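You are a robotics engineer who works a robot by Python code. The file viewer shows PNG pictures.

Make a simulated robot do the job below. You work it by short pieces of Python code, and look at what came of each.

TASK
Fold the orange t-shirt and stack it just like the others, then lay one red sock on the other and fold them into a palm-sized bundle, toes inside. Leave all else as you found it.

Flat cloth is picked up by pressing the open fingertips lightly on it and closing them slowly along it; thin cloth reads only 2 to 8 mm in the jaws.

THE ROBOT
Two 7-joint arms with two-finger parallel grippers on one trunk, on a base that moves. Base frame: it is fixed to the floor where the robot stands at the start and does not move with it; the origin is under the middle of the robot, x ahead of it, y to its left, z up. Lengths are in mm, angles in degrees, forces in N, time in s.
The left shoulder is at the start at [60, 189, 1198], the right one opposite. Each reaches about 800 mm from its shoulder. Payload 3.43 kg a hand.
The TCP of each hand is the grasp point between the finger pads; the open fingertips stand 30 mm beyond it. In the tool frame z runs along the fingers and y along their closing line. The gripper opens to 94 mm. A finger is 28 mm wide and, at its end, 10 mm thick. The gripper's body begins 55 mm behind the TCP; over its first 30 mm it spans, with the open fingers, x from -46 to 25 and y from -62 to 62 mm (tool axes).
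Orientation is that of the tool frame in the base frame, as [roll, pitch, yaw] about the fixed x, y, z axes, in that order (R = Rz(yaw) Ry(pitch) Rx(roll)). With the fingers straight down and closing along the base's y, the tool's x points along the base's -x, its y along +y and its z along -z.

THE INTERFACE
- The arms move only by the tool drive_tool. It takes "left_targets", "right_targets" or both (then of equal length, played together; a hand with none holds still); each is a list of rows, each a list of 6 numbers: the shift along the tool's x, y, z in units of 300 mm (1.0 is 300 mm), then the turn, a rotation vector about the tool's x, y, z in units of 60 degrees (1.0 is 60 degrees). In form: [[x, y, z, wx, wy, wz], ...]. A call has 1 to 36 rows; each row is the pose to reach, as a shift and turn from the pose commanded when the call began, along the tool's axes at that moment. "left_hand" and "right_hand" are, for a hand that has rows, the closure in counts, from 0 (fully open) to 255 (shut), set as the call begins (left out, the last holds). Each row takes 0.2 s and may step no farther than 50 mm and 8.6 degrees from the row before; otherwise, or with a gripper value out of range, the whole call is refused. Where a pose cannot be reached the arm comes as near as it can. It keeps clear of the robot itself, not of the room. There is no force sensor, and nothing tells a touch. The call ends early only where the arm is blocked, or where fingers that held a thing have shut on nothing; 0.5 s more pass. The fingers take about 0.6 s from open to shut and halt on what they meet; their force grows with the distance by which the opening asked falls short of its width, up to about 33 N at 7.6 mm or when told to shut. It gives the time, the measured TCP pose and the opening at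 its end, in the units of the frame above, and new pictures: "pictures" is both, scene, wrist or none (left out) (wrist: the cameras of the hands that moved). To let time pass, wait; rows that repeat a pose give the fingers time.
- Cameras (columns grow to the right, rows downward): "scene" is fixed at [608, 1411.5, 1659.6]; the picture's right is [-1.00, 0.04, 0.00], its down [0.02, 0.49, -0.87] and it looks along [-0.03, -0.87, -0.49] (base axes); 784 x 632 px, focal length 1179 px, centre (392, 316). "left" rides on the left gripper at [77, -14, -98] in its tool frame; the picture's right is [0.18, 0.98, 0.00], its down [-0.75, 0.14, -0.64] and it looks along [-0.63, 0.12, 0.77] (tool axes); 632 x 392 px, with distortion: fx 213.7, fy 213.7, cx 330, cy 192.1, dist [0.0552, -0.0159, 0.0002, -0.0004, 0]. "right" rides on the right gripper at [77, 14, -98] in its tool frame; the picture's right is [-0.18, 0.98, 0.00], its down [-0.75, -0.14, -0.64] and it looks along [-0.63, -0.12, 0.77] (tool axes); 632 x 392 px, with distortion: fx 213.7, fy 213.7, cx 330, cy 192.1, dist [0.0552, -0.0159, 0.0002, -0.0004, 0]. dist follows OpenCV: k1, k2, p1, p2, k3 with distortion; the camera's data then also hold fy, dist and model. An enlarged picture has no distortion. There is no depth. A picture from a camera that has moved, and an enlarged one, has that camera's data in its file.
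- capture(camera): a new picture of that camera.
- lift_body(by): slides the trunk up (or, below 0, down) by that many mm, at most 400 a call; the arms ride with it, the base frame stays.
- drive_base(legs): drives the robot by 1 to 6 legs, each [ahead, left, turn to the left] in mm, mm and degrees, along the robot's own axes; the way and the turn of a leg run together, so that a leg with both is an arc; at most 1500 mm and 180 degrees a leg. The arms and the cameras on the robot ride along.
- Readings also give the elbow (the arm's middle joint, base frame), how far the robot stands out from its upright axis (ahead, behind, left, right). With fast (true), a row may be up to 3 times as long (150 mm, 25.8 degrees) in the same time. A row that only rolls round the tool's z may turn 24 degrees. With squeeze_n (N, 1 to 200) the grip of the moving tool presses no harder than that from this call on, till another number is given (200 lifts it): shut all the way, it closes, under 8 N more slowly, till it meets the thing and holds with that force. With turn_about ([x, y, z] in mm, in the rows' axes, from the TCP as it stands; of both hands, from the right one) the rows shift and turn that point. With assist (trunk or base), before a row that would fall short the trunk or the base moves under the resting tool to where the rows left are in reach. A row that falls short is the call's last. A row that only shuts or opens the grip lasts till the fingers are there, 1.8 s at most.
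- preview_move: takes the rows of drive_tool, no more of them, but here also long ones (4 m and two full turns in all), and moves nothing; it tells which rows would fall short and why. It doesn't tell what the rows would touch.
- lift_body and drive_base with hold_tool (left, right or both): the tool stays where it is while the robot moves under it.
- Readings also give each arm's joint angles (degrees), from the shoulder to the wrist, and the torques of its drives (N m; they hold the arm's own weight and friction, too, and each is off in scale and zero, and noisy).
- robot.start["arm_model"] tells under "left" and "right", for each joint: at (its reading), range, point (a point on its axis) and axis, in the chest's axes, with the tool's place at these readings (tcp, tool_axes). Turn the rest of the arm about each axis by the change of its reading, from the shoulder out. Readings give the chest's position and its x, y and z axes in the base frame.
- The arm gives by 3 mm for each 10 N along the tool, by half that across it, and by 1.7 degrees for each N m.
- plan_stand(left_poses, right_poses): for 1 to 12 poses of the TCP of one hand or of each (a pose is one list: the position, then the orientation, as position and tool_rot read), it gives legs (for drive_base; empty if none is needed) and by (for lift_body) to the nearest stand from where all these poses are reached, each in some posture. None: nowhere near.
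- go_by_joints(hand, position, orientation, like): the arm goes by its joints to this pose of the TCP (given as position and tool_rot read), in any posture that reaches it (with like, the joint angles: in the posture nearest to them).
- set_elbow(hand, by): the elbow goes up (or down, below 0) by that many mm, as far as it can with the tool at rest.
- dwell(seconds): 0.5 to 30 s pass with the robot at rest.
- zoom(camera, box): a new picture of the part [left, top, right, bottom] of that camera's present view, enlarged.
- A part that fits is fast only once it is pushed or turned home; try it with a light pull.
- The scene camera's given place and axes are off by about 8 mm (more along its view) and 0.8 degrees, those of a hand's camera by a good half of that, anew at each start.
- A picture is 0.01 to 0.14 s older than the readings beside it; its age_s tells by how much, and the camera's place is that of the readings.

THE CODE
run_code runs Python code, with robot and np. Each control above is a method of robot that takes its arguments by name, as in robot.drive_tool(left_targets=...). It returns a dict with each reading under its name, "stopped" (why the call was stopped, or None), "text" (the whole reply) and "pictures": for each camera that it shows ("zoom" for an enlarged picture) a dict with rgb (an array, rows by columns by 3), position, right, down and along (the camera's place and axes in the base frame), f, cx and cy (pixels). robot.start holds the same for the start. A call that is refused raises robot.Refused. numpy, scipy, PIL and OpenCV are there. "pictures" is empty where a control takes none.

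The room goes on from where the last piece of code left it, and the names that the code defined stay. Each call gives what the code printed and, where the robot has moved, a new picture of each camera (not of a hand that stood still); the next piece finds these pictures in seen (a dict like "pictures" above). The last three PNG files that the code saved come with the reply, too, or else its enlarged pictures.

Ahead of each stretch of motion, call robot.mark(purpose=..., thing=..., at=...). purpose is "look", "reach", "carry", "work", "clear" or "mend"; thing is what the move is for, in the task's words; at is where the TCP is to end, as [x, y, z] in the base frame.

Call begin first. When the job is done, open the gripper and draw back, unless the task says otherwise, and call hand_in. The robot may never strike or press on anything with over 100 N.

Request:
begin()

```text
The code runs in /workdir/runs/start0.
t: 0.0
left_position: [356.2, 271.7, 977.2]
left_tool_rot: [-179.9, -0.4, 179.8]
left_gripper_width: 94.0
left_joint angles: [15.5, 19.8, 26.9, 115.8, -0.1, 17.9, -15.7]
left_joint torques: [0.27, -8.82, -6.44, -1.19, -0.03, 0.12, -0.09]
left_elbow: [246.1, 241.0, 1432.2]
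right_position: [352.6, -30.3, 1010.4]
right_tool_rot: [179.9, 0.2, 179.8]
right_gripper_width: 94.0
right_joint angles: [-28.4, 19.0, 22.0, 113.4, 0.1, 25.4, 28.4]
right_joint torques: [0.26, -9.02, -8.55, -3.05, -0.09, 0.15, 0.02]
right_elbow: [220.1, -102.0, 1445.9]
trunk travel left (down, up): [-770.0, 220.0]
robot x, y, heading: [-1.0, -1.9, 0.0]
stands out: [410.0, 230.0, 330.0, 280.0]
chest position: [1.7, 0.8, 1197.0]
chest axes: [[1.0, 0.0, -0.0013], [0.0, 1.0, -0.0007], [0.0013, 0.0007, 1.0]]
at 0 s; pictures: scene, right, left
```

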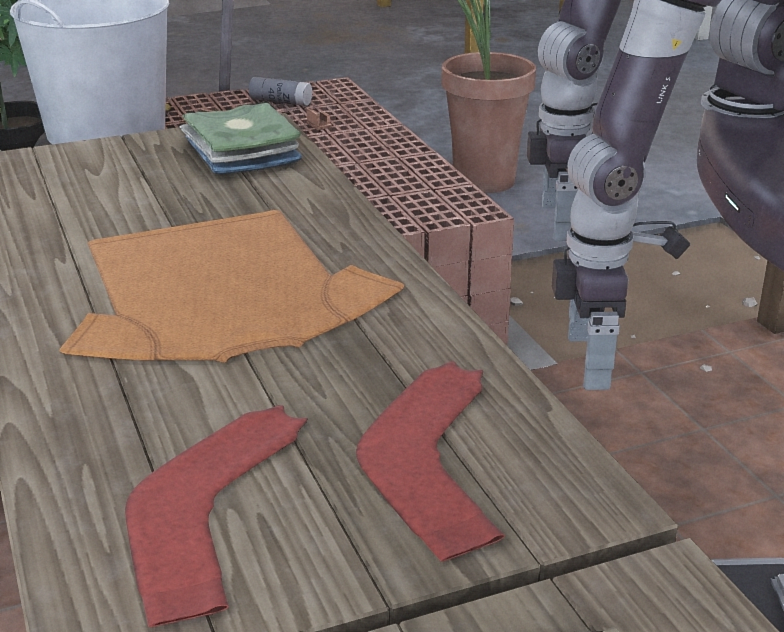

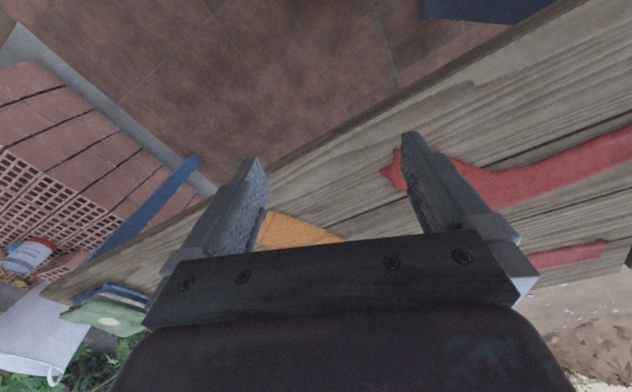

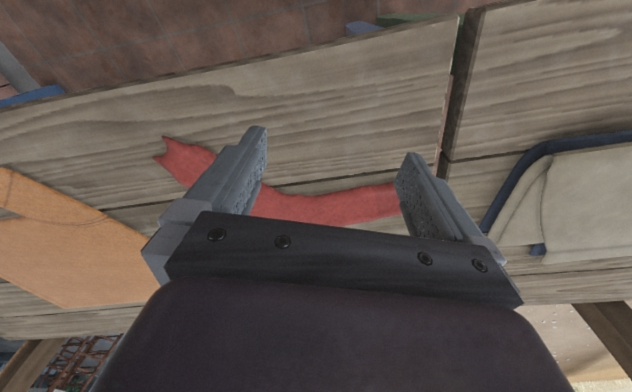

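```python
print(robot.start.keys())
for k,v in robot.start['pictures'].items():
    print(k,{a:b for a,b in v.items() if a!='rgb'})
print(robot.start['arm_model'])
r=robot.zoom(camera='scene',box=[170,85,320,195])
r=robot.zoom(camera='scene',box=[40,180,420,400])
r=robot.zoom(camera='scene',box=[100,340,520,632])
```

```text
dict_keys(['stopped', 'text', 't', 'left_position', 'left_tool_rot', 'left_gripper_width', 'left_joint angles', 'left_joint torques', 'left_elbow', 'right_position', 'right_tool_rot', 'right_gripper_width', 'right_joint angles', 'right_joint torques', 'right_elbow', 'trunk travel left (down, up)', 'robot x, y, heading', 'stands out', 'chest position', 'chest axes', 'pictures', 'arm_model'])
scene {'position': array([ 608. , 1411.5, 1659.6]), 'right': array([-0.9993,  0.0366,  0.    ]), 'down': array([ 0.0181,  0.4936, -0.8695]), 'along': array([-0.0318, -0.8689, -0.494 ]), 'f': 1179.3, 'cx': 392.0, 'cy': 316.0, 'age_s': 0.031}
right {'position': array([ 275.6,  -16.5, 1108.8]), 'right': array([0.1875, 0.9823, 0.0011]), 'down': array([ 0.7509, -0.144 ,  0.6445]), 'along': array([ 0.6332, -0.1201, -0.7646]), 'f': 213.7, 'cx': 330.0, 'cy': 192.1, 'fy': 213.7, 'dist': array([ 0.0552, -0.0159,  0.0002, -0.0004,  0.    ]), 'model': 'radial', 'age_s': 0.022}
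left {'position': array([ 279.8,  257.6, 1076.6]), 'right': array([-0.1788,  0.9839, -0.0023]), 'down': array([0.7587, 0.1393, 0.6364]), 'along': array([ 0.6264,  0.112 , -0.7714]), 'f': 213.7, 'cx': 330.0, 'cy': 192.1, 'fy': 213.7, 'dist': array([ 0.0552, -0.0159,  0.0002, -0.0004,  0.    ]), 'model': 'radial', 'age_s': 0.036}
{'left': {'at': [15.54, 19.77, 26.92, 115.8, -0.14, 17.86, -15.66], 'range': [[-129.0, 129.0], [-18.0, 155.0], [-26.0, 95.0], [2.0, 147.0], [-164.0, 164.0], [-115.0, 55.0], [-172.0, 172.0]], 'point': [[58.5, 188.0, -98.6], [58.4, 188.0, 1.4], [110.0, 202.2, 150.9], [244.1, 239.5, 234.8], [301.1, 255.4, 162.8], [354.7, 270.3, -12.6], [354.3, 270.3, -82.6]], 'axis': [[-0.0013, -0.0007, 1.0], [-0.2679, 0.9634, 0.0003], [-0.2679, 0.9634, 0.0003], [-0.2679, 0.9634, 0.0003], [-0.2912, -0.0813, 0.9532], [-0.2657, 0.964, 0.0011], [0.0046, 0.0002, 1.0]], 'slides': [False, False, False, False, False, False, False], 'tcp': [353.7, 270.3, -217.6], 'tool_axes': [[-1.0, 0.0043, 0.0046], [0.0043, 1.0, -0.0002], [-0.0046, -0.0002, -1.0]]}, 'right': {'at': [-28.39, 18.95, 21.98, 113.39, 0.13, 25.39, 28.44], 'range': [[-129.0, 129.0], [-18.0, 155.0], [-26.0, 95.0], [2.0, 147.0], [-164.0, 164.0], [-115.0, 55.0], [-172.0, 172.0]], 'point': [[58.5, -189.6, -98.9], [58.4, -189.7, 1.1], [103.6, -165.3, 151.4], [218.0, -103.5, 248.8], [278.6, -70.7, 185.9], [348.9, -32.7, 20.3], [349.3, -32.4, -49.7]], 'axis': [[0.0013, 0.0007, -1.0], [-0.4755, 0.8797, 0.0], [-0.4755, 0.8797, 0.0], [-0.4755, 0.8797, 0.0], [0.3825, 0.2068, -0.9005], [-0.4738, 0.8806, 0.001], [0.0055, 0.004, -1.0]], 'slides': [False, False, False, False, False, False, False], 'tcp': [350.0, -31.8, -184.7], 'tool_axes': [[-1.0, 0.0027, -0.0054], [0.0027, 1.0, 0.004], [0.0055, 0.004, -1.0]]}}
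at 0 s; pictures: 002_zoom.png, 003_zoom.png, 004_zoom.png
```

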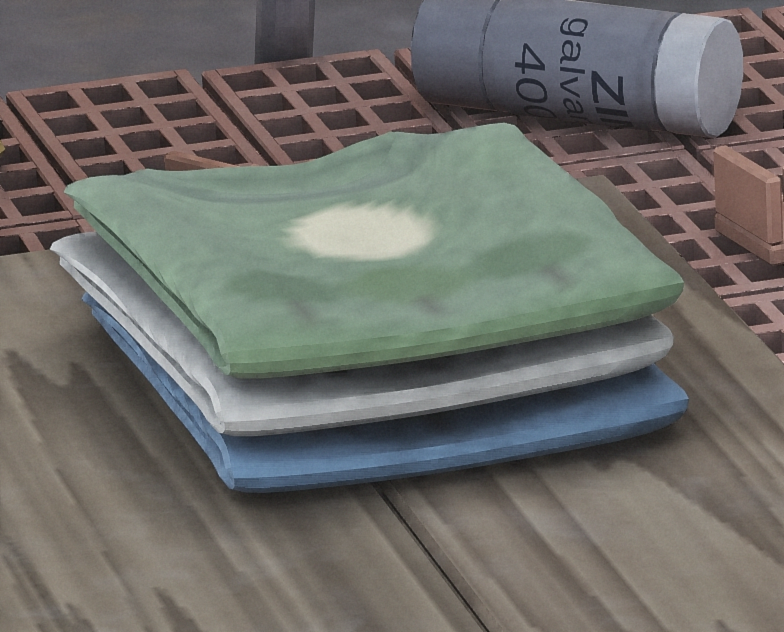

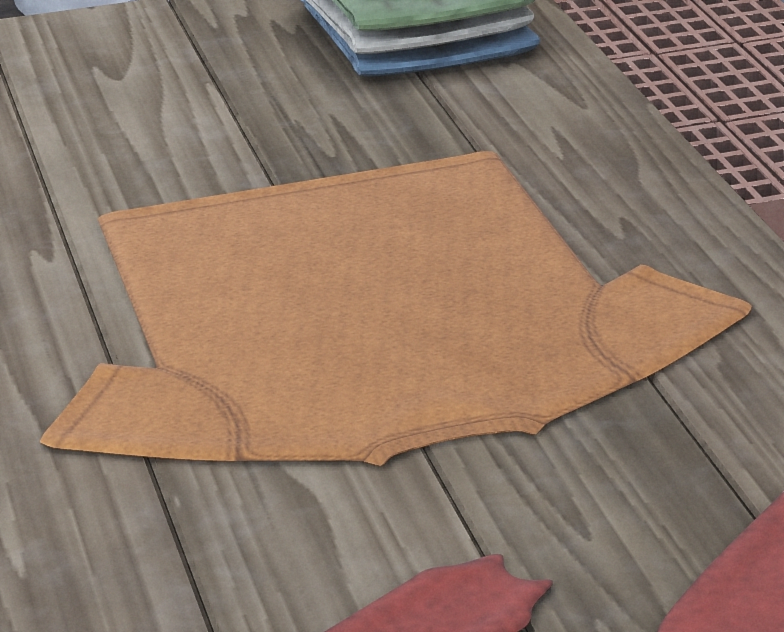

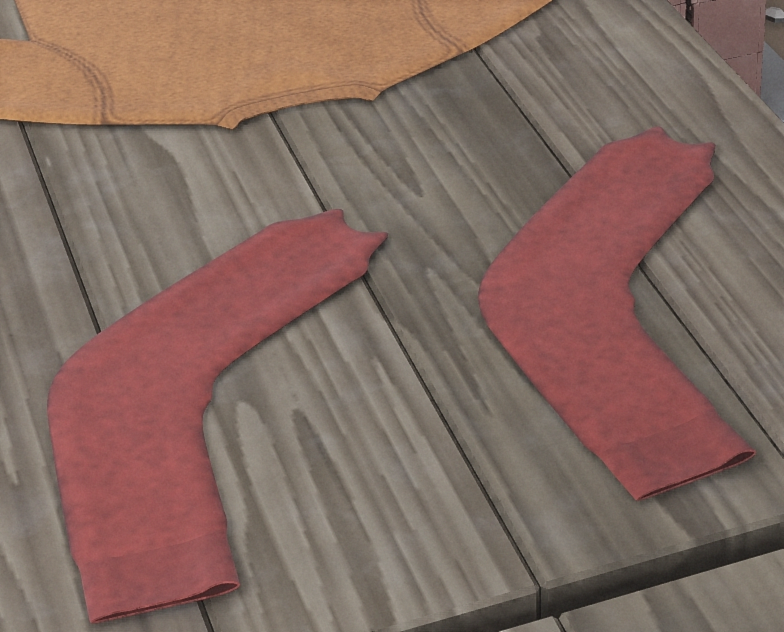

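```python
import cv2
from PIL import Image
from scipy.spatial.transform import Rotation as Rot
np.set_printoptions(suppress=True,precision=1,linewidth=150)
def ray(p,u,v):
    if 'dist' in p and p['dist'] is not None:
        K=np.array([[p['f'],0,p['cx']],[0,p.get('fy',p['f']),p['cy']],[0,0,1]])
        x,y=cv2.undistortPointsIter(np.array([[[u,v]]],float),K,np.array(p['dist'],float),None,None,(3,50,1e-9))[0,0]
    else:
        x=(u-p['cx'])/p['f'];y=(v-p['cy'])/p['f']
    d=np.array(p['along'])+x*np.array(p['right'])+y*np.array(p['down'])
    return np.array(p['position'],float),d/np.linalg.norm(d)
def onz(p,u,v,z):
    o,d=ray(p,u,v);return o+d*(z-o[2])/d[2]
def proj(p,X):
    X=np.atleast_2d(np.array(X,float))-p['position']
    z=X@p['along'];x=X@p['right']/z;y=X@p['down']/z
    if 'dist' in p and p['dist'] is not None:
        k=p['dist'];r2=x*x+y*y
        s=1+k[0]*r2+k[1]*r2*r2+k[4]*r2**3
        x,y=x*s+2*k[2]*x*y+k[3]*(r2+2*x*x),y*s+k[2]*(r2+2*y*y)+2*k[3]*x*y
        bad=(r2>3.6)
    else: bad=z<0
    uv=np.stack([p['cx']+p['f']*x,p['cy']+p.get('fy',p['f'])*y],1)
    uv[bad|(z<=0)]=-1e4
    return uv
def tri(obs):
    A=np.zeros((3,3));b=np.zeros(3);rs=[]
    for p,u,v in obs:
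        o,d=ray(p,u,v);M=np.eye(3)-np.outer(d,d);A+=M;b+=M@o;rs.append((M,o))
    X=np.linalg.solve(A,b)
    return X,[round(float(np.linalg.norm(M@(X-o))),1) for M,o in rs]
S0=robot.start['pictures']
zl=robot.zoom(camera='left',box=[120,100,280,220])['pictures']['zoom']
zr=robot.zoom(camera='right',box=[340,110,480,220])['pictures']['zoom']
zr2=robot.zoom(camera='right',box=[20,240,200,370])['pictures']['zoom']
print({a:b for a,b in zl.items() if a!='rgb'})
```

```text
{'position': array([ 279.8,  257.6, 1076.6]), 'right': array([-0.2,  1. , -0. ]), 'down': array([0.8, 0.1, 0.6]), 'along': array([ 0.6,  0.1, -0.8]), 'f': 700.7, 'cx': 728.5, 'cy': 298.3, 'age_s': 0.036}
at 0 s; pictures: 005_zoom.png, 006_zoom.png, 007_zoom.png
```

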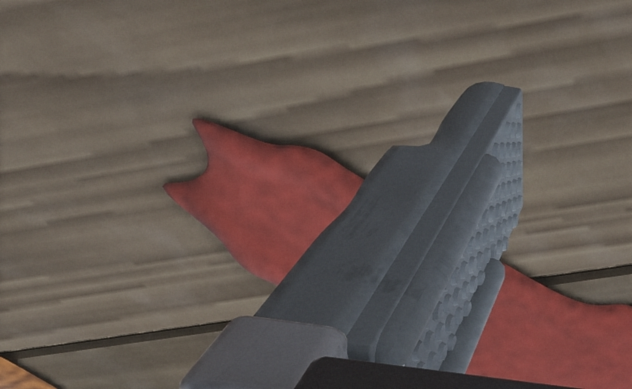

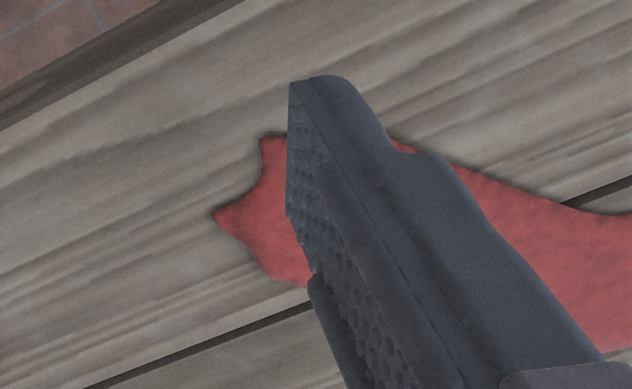

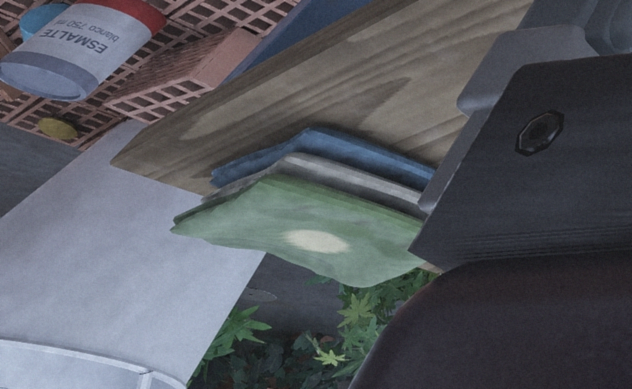

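```python
zs1=robot.zoom(camera='scene',box=[170,85,320,195])['pictures']['zoom']
zs2=robot.zoom(camera='scene',box=[40,180,420,400])['pictures']['zoom']
zs3=robot.zoom(camera='scene',box=[100,340,520,632])['pictures']['zoom']
print(tri([(zl,194,119),(zr,262,138),(zs3,715,143)]))
print(tri([(zl,164,186),(zr,212,214),(zs3,661,128)]))
print(tri([(zl,164,186),(zr,212,214)]),tri([(zl,164,186),(zs3,661,128)]))
print('stack', tri([(zr2,309,127),(zs1,688,405)]), tri([(zr2,271,175),(zs1,683,283)]), tri([(zr2,171,231),(zs1,515,124)]))
print('table corner',tri([(zr2,110,162),(zs1,603,175)]))
```

```text
(array([445.4,  56.6, 806.1]), [4.5, 12.8, 11.3])
(array([482.1,  33.5, 806.2]), [4.8, 12.6, 10.7])
(array([495.9,  28.4, 795.6]), [5.5, 5.5]) (array([474.4,  46.8, 812.1]), [2.3, 2.3])
stack (array([ 702.3, -677.4,  821.3]), [0.6, 0.6]) (array([ 702.4, -678.1,  864.7]), [2.2, 2.2]) (array([ 771.4, -847.6,  867.6]), [0.0, 0.0])
table corner (array([ 745.1, -954.7,  807.9]), [0.4, 0.4])
at 0 s; pictures: 008_zoom.png, 009_zoom.png, 010_zoom.png
```

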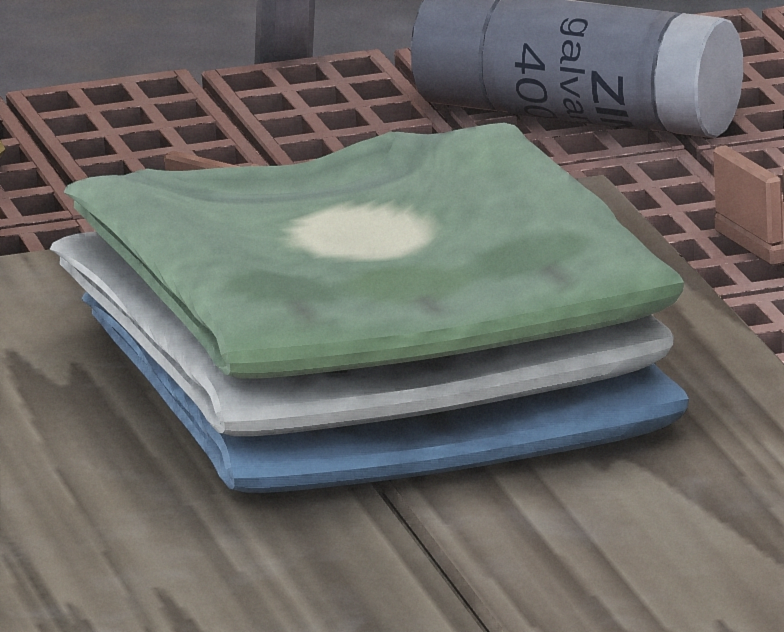

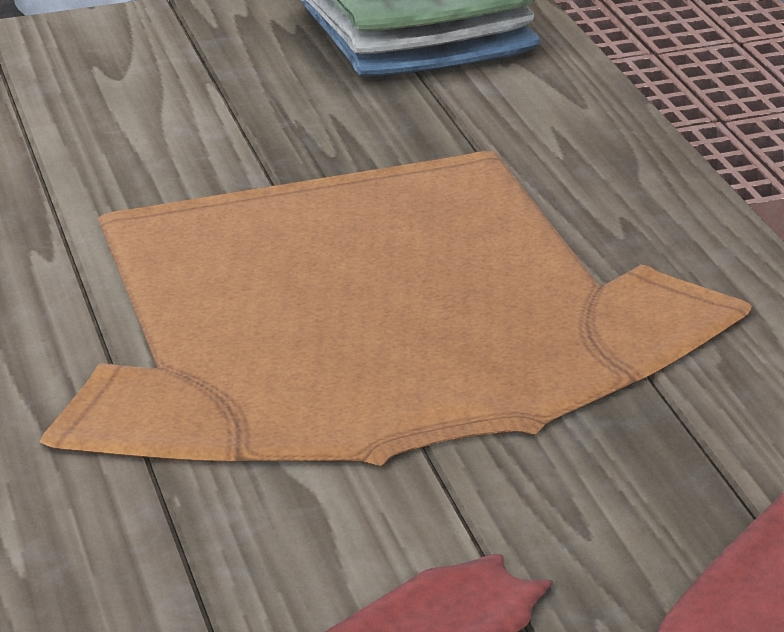

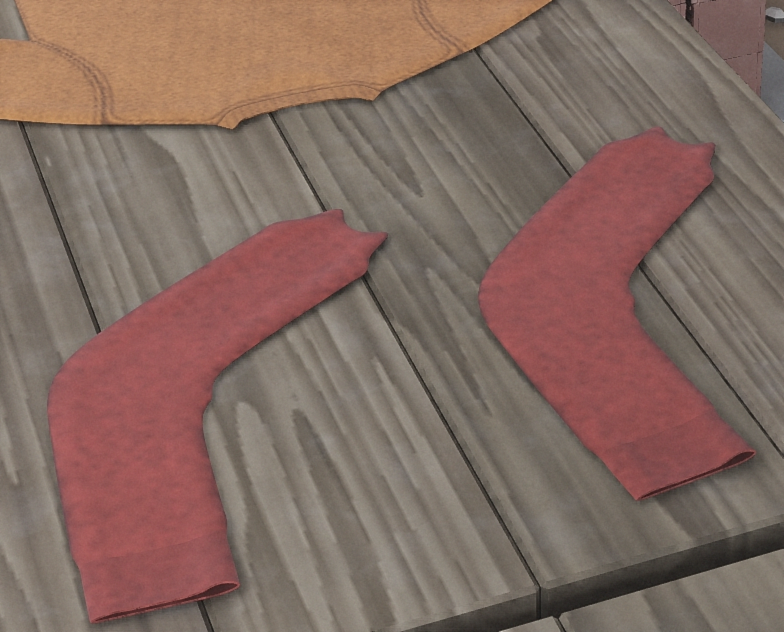

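```python
def topview(p,z,x0,x1,y0,y1,s=1.0,grid=50,name=None):
    # picture: up = +x, left = +y
    W=int((y1-y0)*s);H=int((x1-x0)*s)
    yy,xx=np.meshgrid(y1-(np.arange(W)+.5)/s,x1-(np.arange(H)+.5)/s)
    uv=proj(p,np.stack([xx.ravel(),yy.ravel(),np.full(xx.size,z)],1)).astype(np.float32)
    im=cv2.remap(np.ascontiguousarray(p['rgb']),uv[:,0].reshape(H,W),uv[:,1].reshape(H,W),cv2.INTER_CUBIC)
    if grid:
        ov=im.copy()
        for x in range(int(np.ceil(x0/grid))*grid,int(x1)+1,grid):
            r=int((x1-x)*s);cv2.line(ov,(0,r),(W,r),(255,255,255),1)
        for y in range(int(np.ceil(y0/grid))*grid,int(y1)+1,grid):
            c=int((y1-y)*s);cv2.line(ov,(c,0),(c,H),(255,255,255),1)
        im=cv2.addWeighted(im,.75,ov,.25,0)
        for x in range(int(np.ceil(x0/grid))*grid,int(x1)+1,grid):
            cv2.putText(im,str(x),(2,int((x1-x)*s)-2),0,.4,(255,255,0),1)
        for y in range(int(np.ceil(y0/grid))*grid,int(y1)+1,grid):
            if s*grid>45 or (y//grid)%2==0: cv2.putText(im,str(y),(int((y1-y)*s)+2,12),0,.4,(0,255,255),1)
    if name: Image.fromarray(im).save(name)
    return im
topview(S0['scene'],805,150,1300,-1050,600,s=0.8,name='top_s.png');
topview(S0['left'],805,150,1300,-1050,800,s=0.7,name='top_l.png');
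topview(S0['right'],805,150,1300,-1050,800,s=0.7,name='top_r.png');
```

```text
at 0 s; pictures: top_s.png, top_l.png, top_r.png
```

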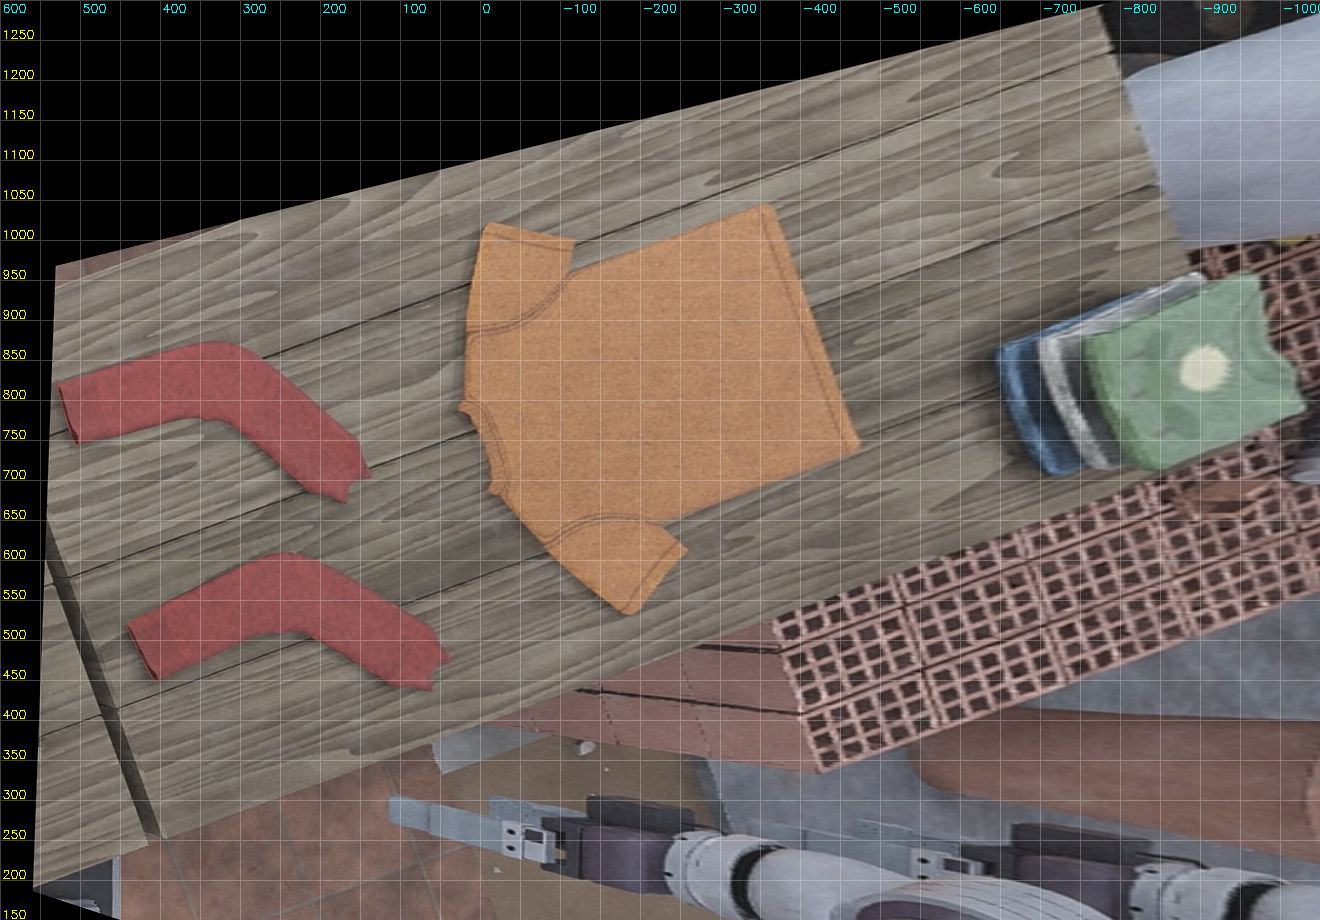

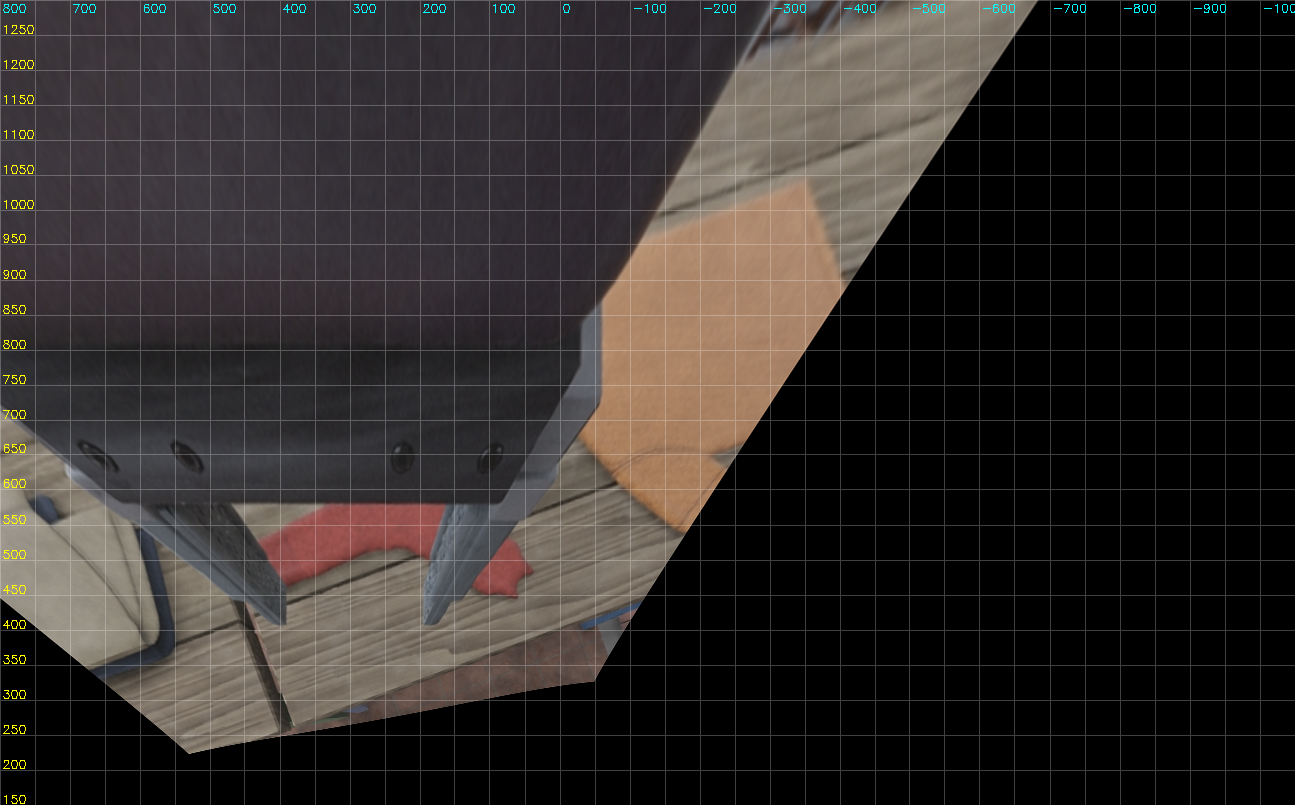

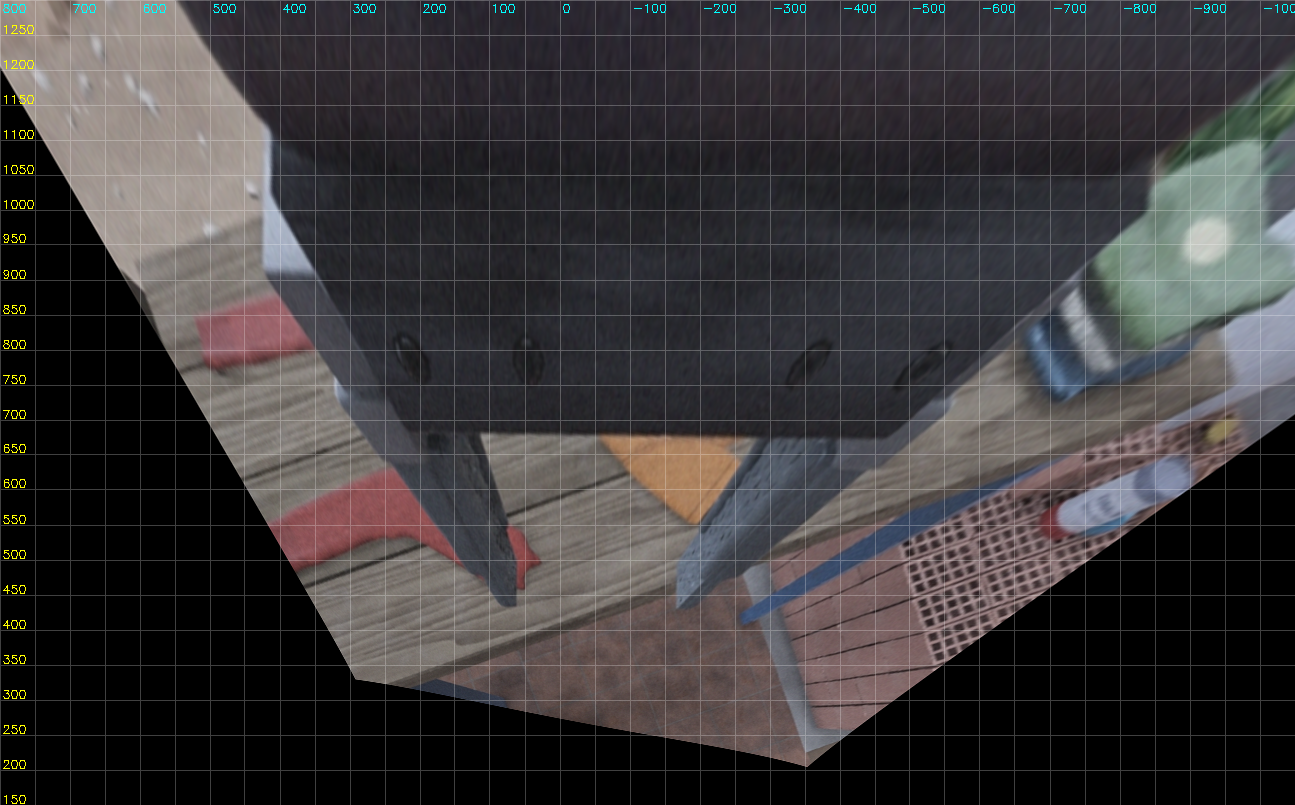

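```python
za=robot.zoom(camera='right',box=[0,0,260,300])['pictures']['zoom']
zb=robot.zoom(camera='scene',box=[280,40,620,400])['pictures']['zoom']
zc=robot.zoom(camera='right',box=[250,0,632,240])['pictures']['zoom']
```

```text
at 0 s; pictures: 011_zoom.png, 012_zoom.png, 013_zoom.png
```

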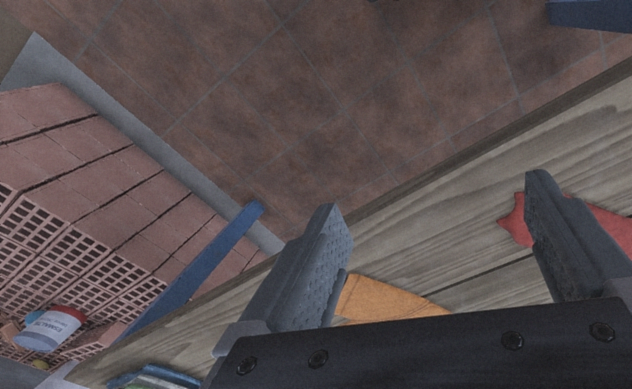

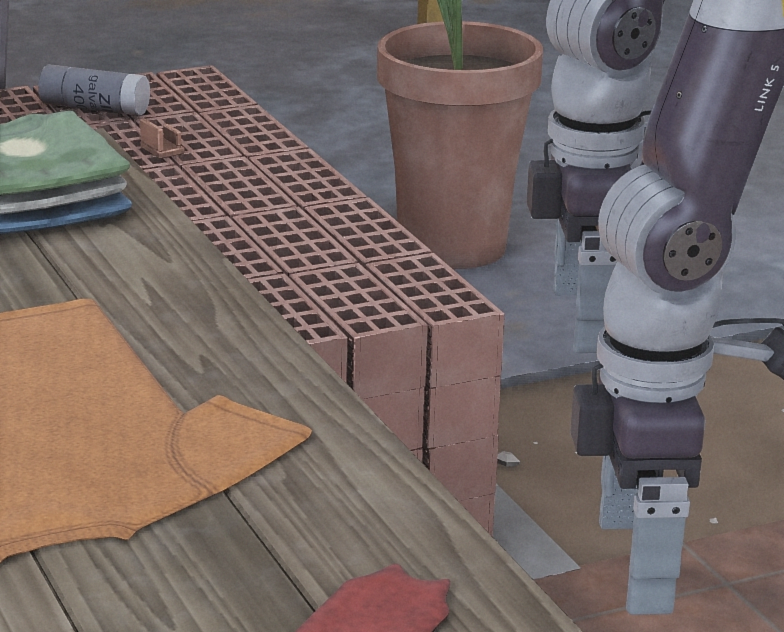

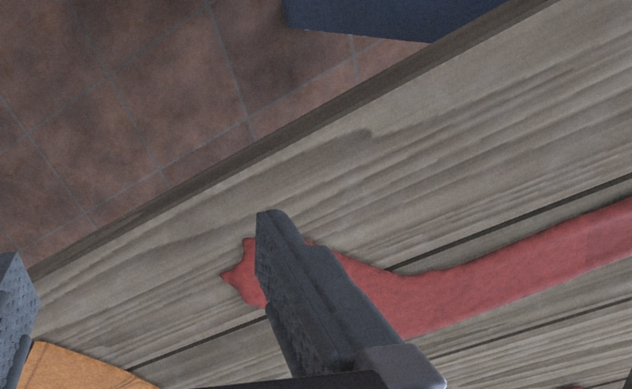

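```python
print('sheet corner',tri([(za,35,32),(zb,580,568)]), onz(za,35,32,0), onz(zb,580,568,0))
print('brick foot',onz(za,57,82,0),'leg foot',onz(za,258,205,0), 'leg2', onz(za,548,25,0))
TH=np.radians(19.5)
U=np.array([np.cos(TH),np.sin(TH),0]);V=np.array([-np.sin(TH),np.cos(TH),0]);Z=np.array([0,0,1.])
def T(u,v,z): return U*u+V*v+Z*z
def toT(X): X=np.array(X,float);return np.array([X@U,X@V,X[2]])
def tv(p,z,u0,u1,v0,v1,s=1.0,grid=50,name=None):
    q=dict(p)
    for k in ['position','right','down','along']: q[k]=toT(p[k])
    return topview(q,z,u0,u1,v0,v1,s,grid,name)
tv(S0['right'],0,-300,1300,-1800,900,s=.4,grid=100,name='f_r.png');
tv(S0['left'],0,-300,1300,-1800,900,s=.4,grid=100,name='f_l.png');
tv(S0['scene'],805,300,1100,-1200,400,s=.8,name='top_s.png');
for z in [400,450,500,550,600]: print(z,toT(onz(zb,503,315,z)),toT(onz(zb,428,323,z)))
print(toT(onz(za,57,82,0)),toT(onz(za,258,205,0)),toT(onz(za,548,25,0)))
```

```text
sheet corner (array([   88.3, -1206. ,    22.4]), [10.5, 10.5]) [   94.2 -1235.9     0. ] [   71.8 -1235.6     0. ]
brick foot [  218.6 -1307.9     0. ] leg foot [ 789.2 -913.1    0. ] leg2 [375.9 330.7   0. ]
400 [ -238.1 -1280.1   400. ] [ -126.4 -1295.3   400. ]
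450 [ -187.2 -1184.6   450. ] [  -79.9 -1199.1   450. ]
500 [ -136.3 -1089.    500. ] [  -33.4 -1103.    500. ]
550 [ -85.4 -993.4  550. ] [   13.  -1006.8   550. ]
600 [ -34.5 -897.8  600. ] [  59.5 -910.6  600. ]
[ -230.5 -1305.9     0. ] [  439.1 -1124.2     0. ] [464.7 186.2   0. ]
at 0 s; pictures: f_r.png, f_l.png, top_s.png
```

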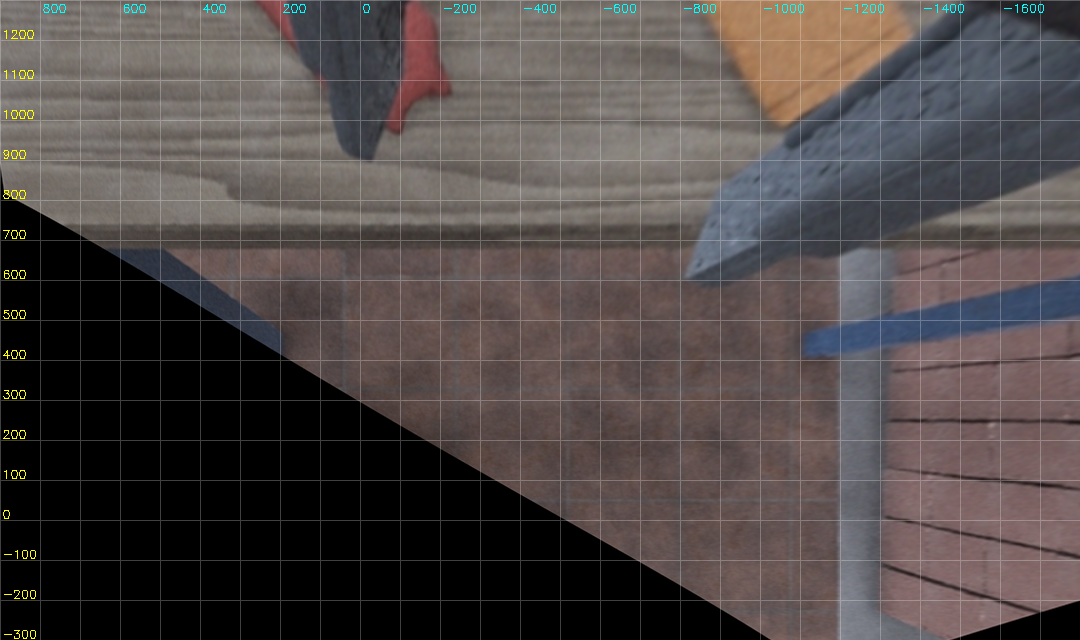

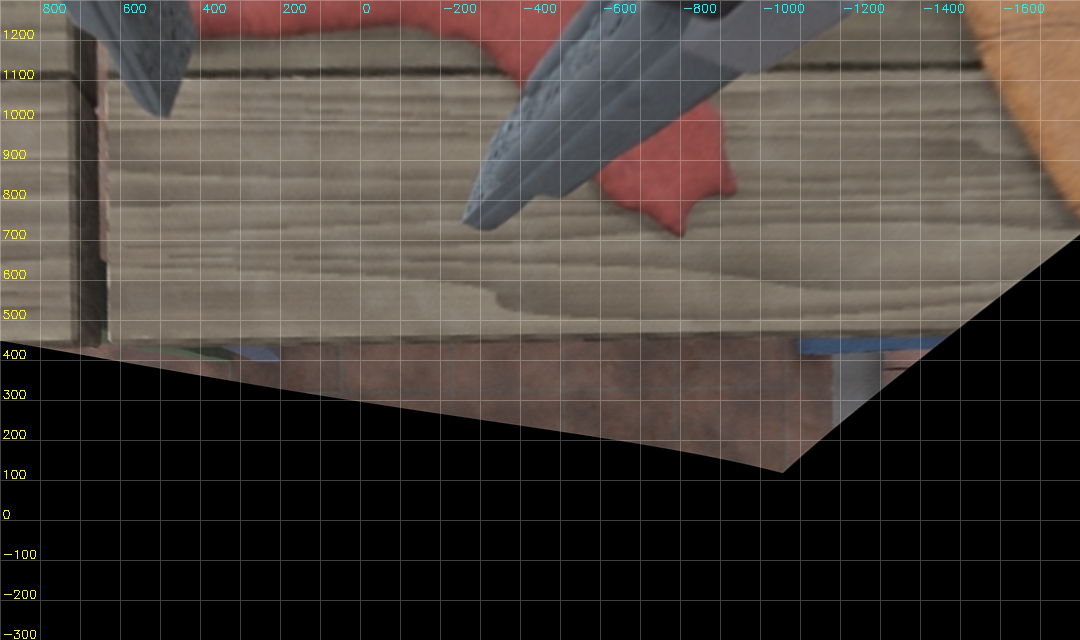

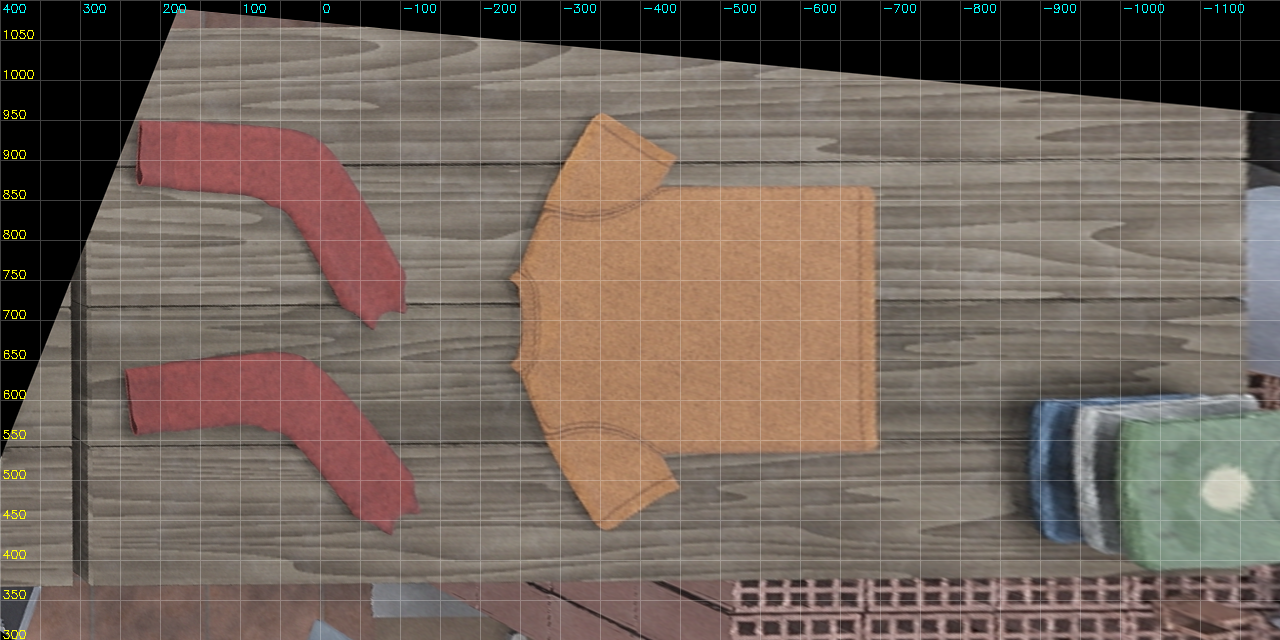

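```python
im=tv(zs1,864,380,680,-1130,-820,s=2.5,name='st.png')
for n,(a,b) in dict(nearR=(683,283),nearL=(228,362),farR=(515,124),farL=(66,188)).items(): print(n,toT(onz(zs1,a,b,866)))
for n,(a,b) in dict(nearR=(688,405),nearL=(232,482),farL=(83,298)).items(): print('blue',n,toT(onz(zs1,a,b,815)))
sh=dict(hemN=(494,152),hemF=(99,215),pitN=(601,286),pitF=(160,366),slN1=(642,265),slN2=(752,308),slF1=(101,364),slF2=(40,441),shN=(635,381),shF=(238,460),nkN=(538,434),nkF=(382,465))
for n,(a,b) in sh.items(): print(n,toT(onz(zs2,a,b,808)))
import inspect
print([m for m in dir(robot) if not m.startswith('_')])
# probe the trunk's front
def Rm(rpy): return Rot.from_euler('xyz',rpy,degrees=True).as_matrix()
def relrow(p0,R0,p,R):
    return list(R0.T@(np.array(p)-p0)/300)+list(Rot.from_matrix(R0.T@R).as_rotvec()/np.radians(60))
p0=np.array(robot.start['right_position']);R0=Rm(robot.start['right_tool_rot'])
r=robot.preview_move(right_targets=[relrow(p0,R0,[x,-30,800],R0) for x in [350,300,260,220,180,140,100]])
print(r['text'])
```

```text
nearR [ 434.9 -876.2  866. ]
nearL [ 605.1 -861.6  866. ]
farR [  442.9 -1061.    866. ]
farL [  618.2 -1054.5   866. ]
blue nearR [ 431.7 -886.6  815. ]
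blue nearL [ 603.7 -877.   815. ]
blue farL [  611.9 -1073.6   815. ]
hemN [ 537.8 -682.4  808. ]
hemF [ 865.9 -682.4  808. ]
pitN [ 533.4 -419.5  808. ]
pitF [ 864.7 -418.9  808. ]
slN1 [ 492.9 -440.8  808. ]
slN2 [ 440.8 -345.   808. ]
slF1 [ 903.2 -437.3  808. ]
slF2 [ 958.3 -345.7  808. ]
shN [ 558.2 -274.6  808. ]
shF [ 839.3 -272.4  808. ]
nkN [ 643.6 -230.9  808. ]
nkF [ 751.8 -231.   808. ]
['Refused', 'start']
right hand would fall short: row 5, 6, 7 (row 5: the arm would meet the robot's body; short by 20.0 mm and 0.0 degrees; the last pose is in reach with the trunk moved by 50.0 mm; with assist the robot looks for a place from which the rows are in reach)
at 0 s; pictures: scene, st.png
```

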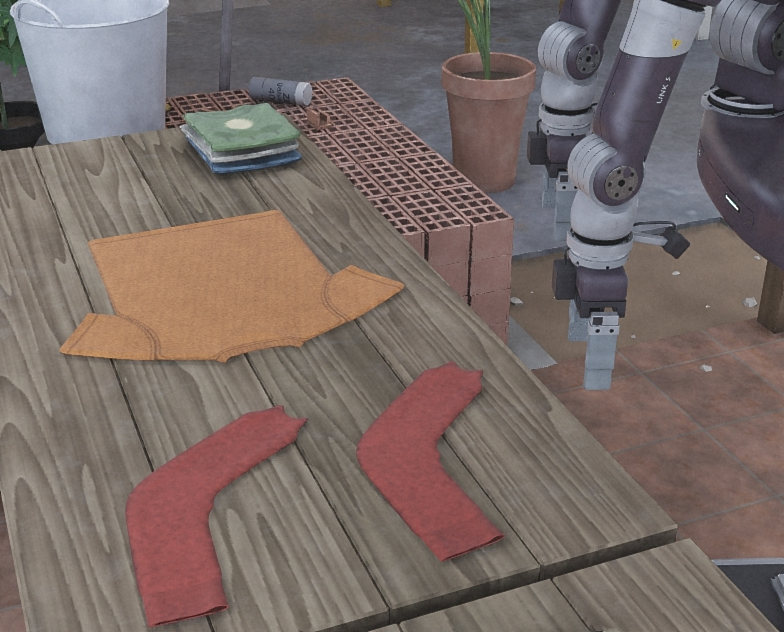

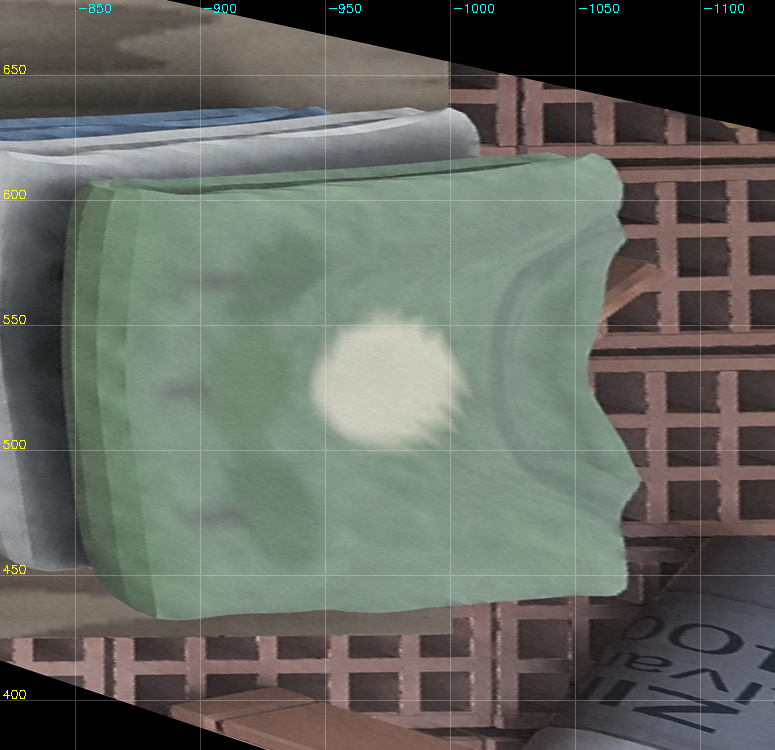

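```python
for z in [900,800,740,680,600]:
  for y in [-30,-150]:
    xs=[350,300,250,200,150,100,50,0,-50]
    r=robot.preview_move(right_targets=[relrow(p0,R0,[350,y,z],R0)]+[relrow(p0,R0,[x,y,z],R0) for x in xs[1:]])
    print(z,y,r['text'][:170])
print(r.keys())
def Rd(yaw,tx=0,ty=0):
    # fingers down; yaw in table frame; then turned about world U by tx and world V by ty
    return Rot.from_rotvec(U*np.radians(tx)).as_matrix()@Rot.from_rotvec(V*np.radians(ty)).as_matrix()@Rot.from_rotvec(Z*(TH+np.radians(yaw))).as_matrix()@np.diag([-1.,1,-1])
def pose(p,R): return list(map(float,p))+list(map(float,Rot.from_matrix(R).as_euler('xyz',degrees=True)))
r=robot.plan_stand(left_poses=[pose(T(470,-380,835),Rd(-90)),pose(T(915,-380,835),Rd(-90))],right_poses=[pose(T(540,-660,835),Rd(90)),pose(T(860,-660,835),Rd(90))])
print(r['text'])
r=robot.zoom(camera='scene',box=[560,0,784,400])
```

```text
900 -30 right hand would fall short: row 3, 4, 5, 6, 7, 8, 9 (row 3: the arm would meet the robot's body; short by 20.0 mm and 0.0 degrees; no clear posture reaches the last pose
900 -150 right hand would fall short: row 3, 4, 5, 6, 7, 8, 9 (row 3: the arm would meet the robot's body; short by 20.0 mm and 0.0 degrees; no clear posture reaches the last pose
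800 -30 right hand would fall short: row 5, 6, 7, 8, 9 (row 5: the arm would meet the robot's body; short by 50.0 mm and 0.0 degrees; no clear posture reaches the last pose from 
800 -150 right hand would fall short: row 5, 6, 7, 8, 9 (row 5: the arm would meet the robot's body; short by 50.0 mm and 0.0 degrees; no clear posture reaches the last pose from 
740 -30 right hand would fall short: row 5, 6, 7, 8, 9 (row 5: the arm would meet the robot's body; short by 34.0 mm and 0.0 degrees; no clear posture reaches the last pose from 
740 -150 right hand would fall short: row 5, 6, 7, 8, 9 (row 5: the arm would meet the robot's body; short by 5.0 mm and 0.0 degrees; no clear posture reaches the last pose from h
680 -30 right hand would fall short: row 5, 6, 7, 8, 9 (row 5: the arm would meet the robot's body; short by 19.0 mm and 0.0 degrees; no clear posture reaches the last pose from 
680 -150 right hand would fall short: row 7, 8, 9 (row 7: the arm would meet the robot's body; short by 50.0 mm and 0.0 degrees; no clear posture reaches the last pose from here; 
600 -30 right hand would fall short: row 5, 6, 7, 8, 9 (row 5: the arm would meet the robot's body; short by 35.0 mm and 0.0 degrees; no clear posture reaches the last pose from 
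600 -150 right hand would fall short: row 6, 7, 8, 9 (row 6: the arm would meet the robot's body; short by 9.0 mm and 0.0 degrees; no clear posture reaches the last pose from here
dict_keys(['stopped', 'text', 'right hand would fall short', 'pictures'])
legs: [[525.0, -450.0, 0.0], [0.0, 0.0, 15.0]]
by: 100.0
at 0 s; pictures: scene, 027_zoom.png
```

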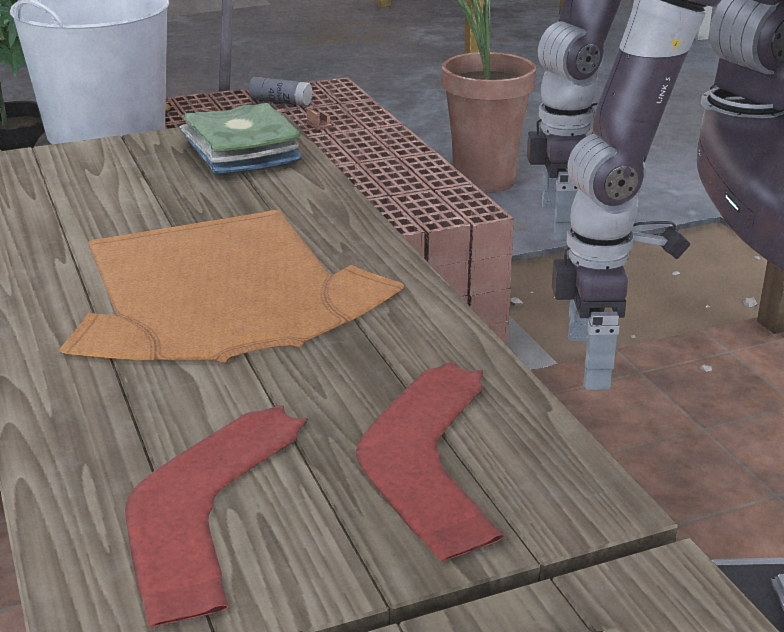

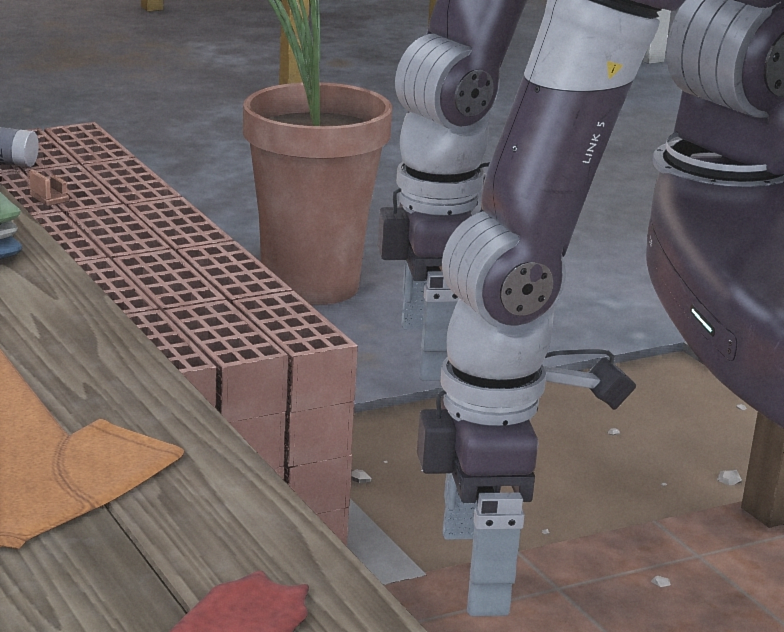

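```python
ST=dict(robot.start)
def upd(r):
    for k,v in r.items():
        if k not in('pictures',): ST[k]=v
    return r
def drive_to(u,v,hd=0,**kw):
    x,y,h=ST['robot x, y, heading'];h=np.radians(h)
    tgt=T(u,v,0)[:2];dth=TH+np.radians(hd)-h
    d=tgt-np.array([x,y]);a=-(h+dth/2)
    d=np.array([[np.cos(a),-np.sin(a)],[np.sin(a),np.cos(a)]])@d
    if abs(dth)>1e-3: d*= (dth/2)/np.sin(dth/2)
    r=upd(robot.drive_base(legs=[[float(d[0]),float(d[1]),float(np.degrees(dth))]],**kw))
    x,y,h=ST['robot x, y, heading'];print('base',toT([x,y,0]),h-np.degrees(TH),r['stopped'])
    return r
robot.mark(purpose='reach',thing='orange t-shirt',at=list(T(555,-520,990)))
r=drive_to(200,-520)
print(r['text'])
```

```text
base [ 199.6 -510.6    0. ] 0.5 None
t: 3.6
left_position: [603.4, -37.7, 976.9]
left_tool_rot: [-179.9, -0.5, -160.4]
left_gripper_width: 94.0
left_joint angles: [15.6, 19.9, 26.9, 115.7, -0.1, 18.0, -15.8]
left_joint torques: [0.48, -9.3, -5.98, -1.09, -0.15, 0.02, -0.05]
left_elbow: [509.9, -104.1, 1431.1]
right_position: [702.5, -323.6, 1009.8]
right_tool_rot: [179.9, 0.1, -160.3]
right_gripper_width: 94.0
right_joint angles: [-28.3, 19.1, 22.0, 113.3, 0.1, 25.4, 28.4]
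right_joint torques: [0.09, -9.31, -8.64, -2.87, -0.07, 0.1, 0.02]
right_elbow: [601.9, -436.1, 1445.1]
trunk travel left (down, up): [-770.0, 220.0]
robot x, y, heading: [358.6, -414.7, 20.0]
stands out: [410.0, 260.0, 330.0, 280.0]
chest position: [361.4, -413.1, 1197.3]
chest axes: [[0.9406, 0.3394, -0.0017], [-0.3394, 0.9406, -0.0002], [0.0015, 0.0008, 1.0]]
at 4 s; pictures: scene, right, left
```

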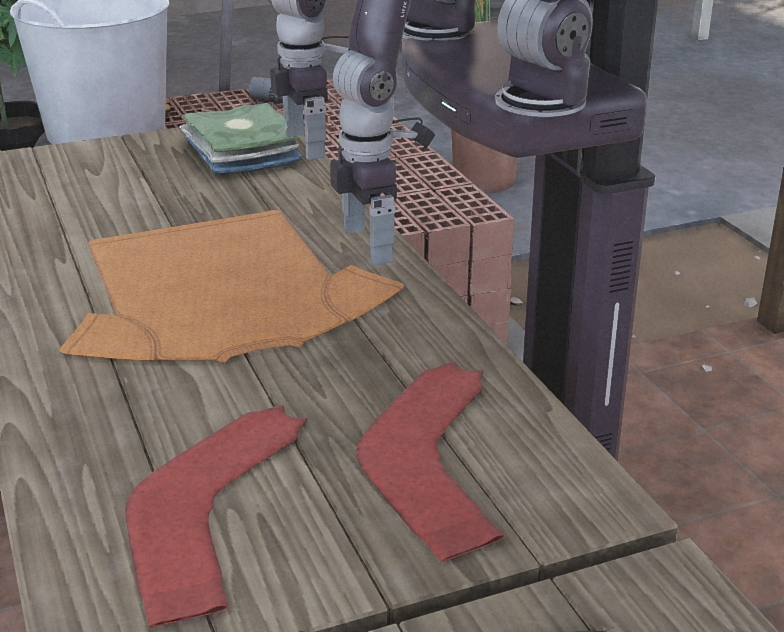

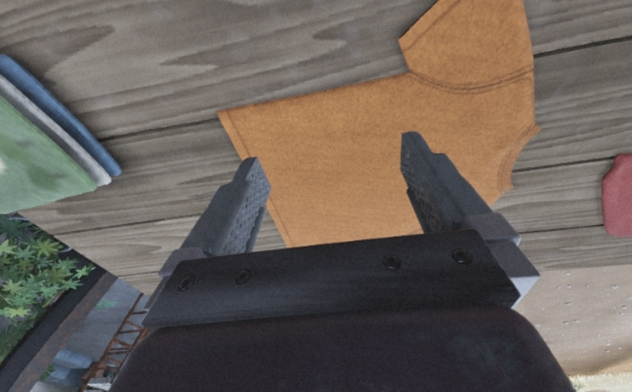

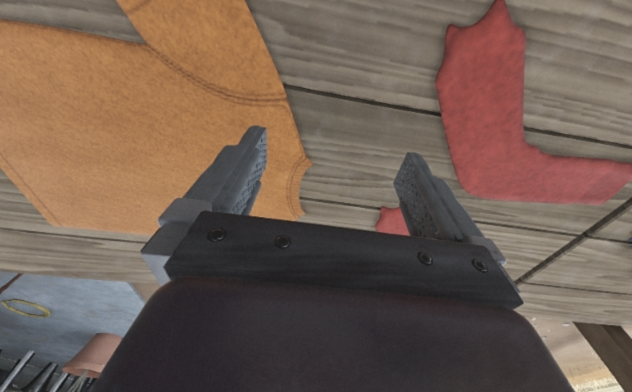

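```python
S1=dict(seen)
a=tv(S1['left'],807,400,1000,-750,100,s=1.2,name='a.png')
b=tv(S1['right'],807,400,1000,-1000,-100,s=1.2,name='b.png')
Lp=dict(pitN=(147,44),shN=(288,99),nkN=(311,161),nkF=(305,213),hemF=(52,225),t1=(500,-1),t2=(447,26))
Rp=dict(pitN=(411,72),shN=(534,68),nkN=(540,129),nkF=(512,186),hemN=(218,112),slN1=(399,39))
for n in ['pitN','shN','nkN','nkF']:
    X,e=tri([(S1['left'],*Lp[n]),(S1['right'],*Rp[n])]);print(n,toT(X),e, toT(onz(zs2,*sh[n],807)))
```

```text
pitN [ 549.6 -436.1  798.1] [6.3, 6.3] [ 532.8 -421.3  807. ]
shN [ 575.5 -288.3  796.9] [6.2, 6.2] [ 557.6 -276.2  807. ]
nkN [ 661.4 -248.9  796.4] [8.3, 8.3] [ 643.1 -232.5  807. ]
nkF [ 778.7 -245.   789.7] [5.8, 5.8] [ 751.5 -232.6  807. ]
at 4 s; pictures: a.png, b.png
```

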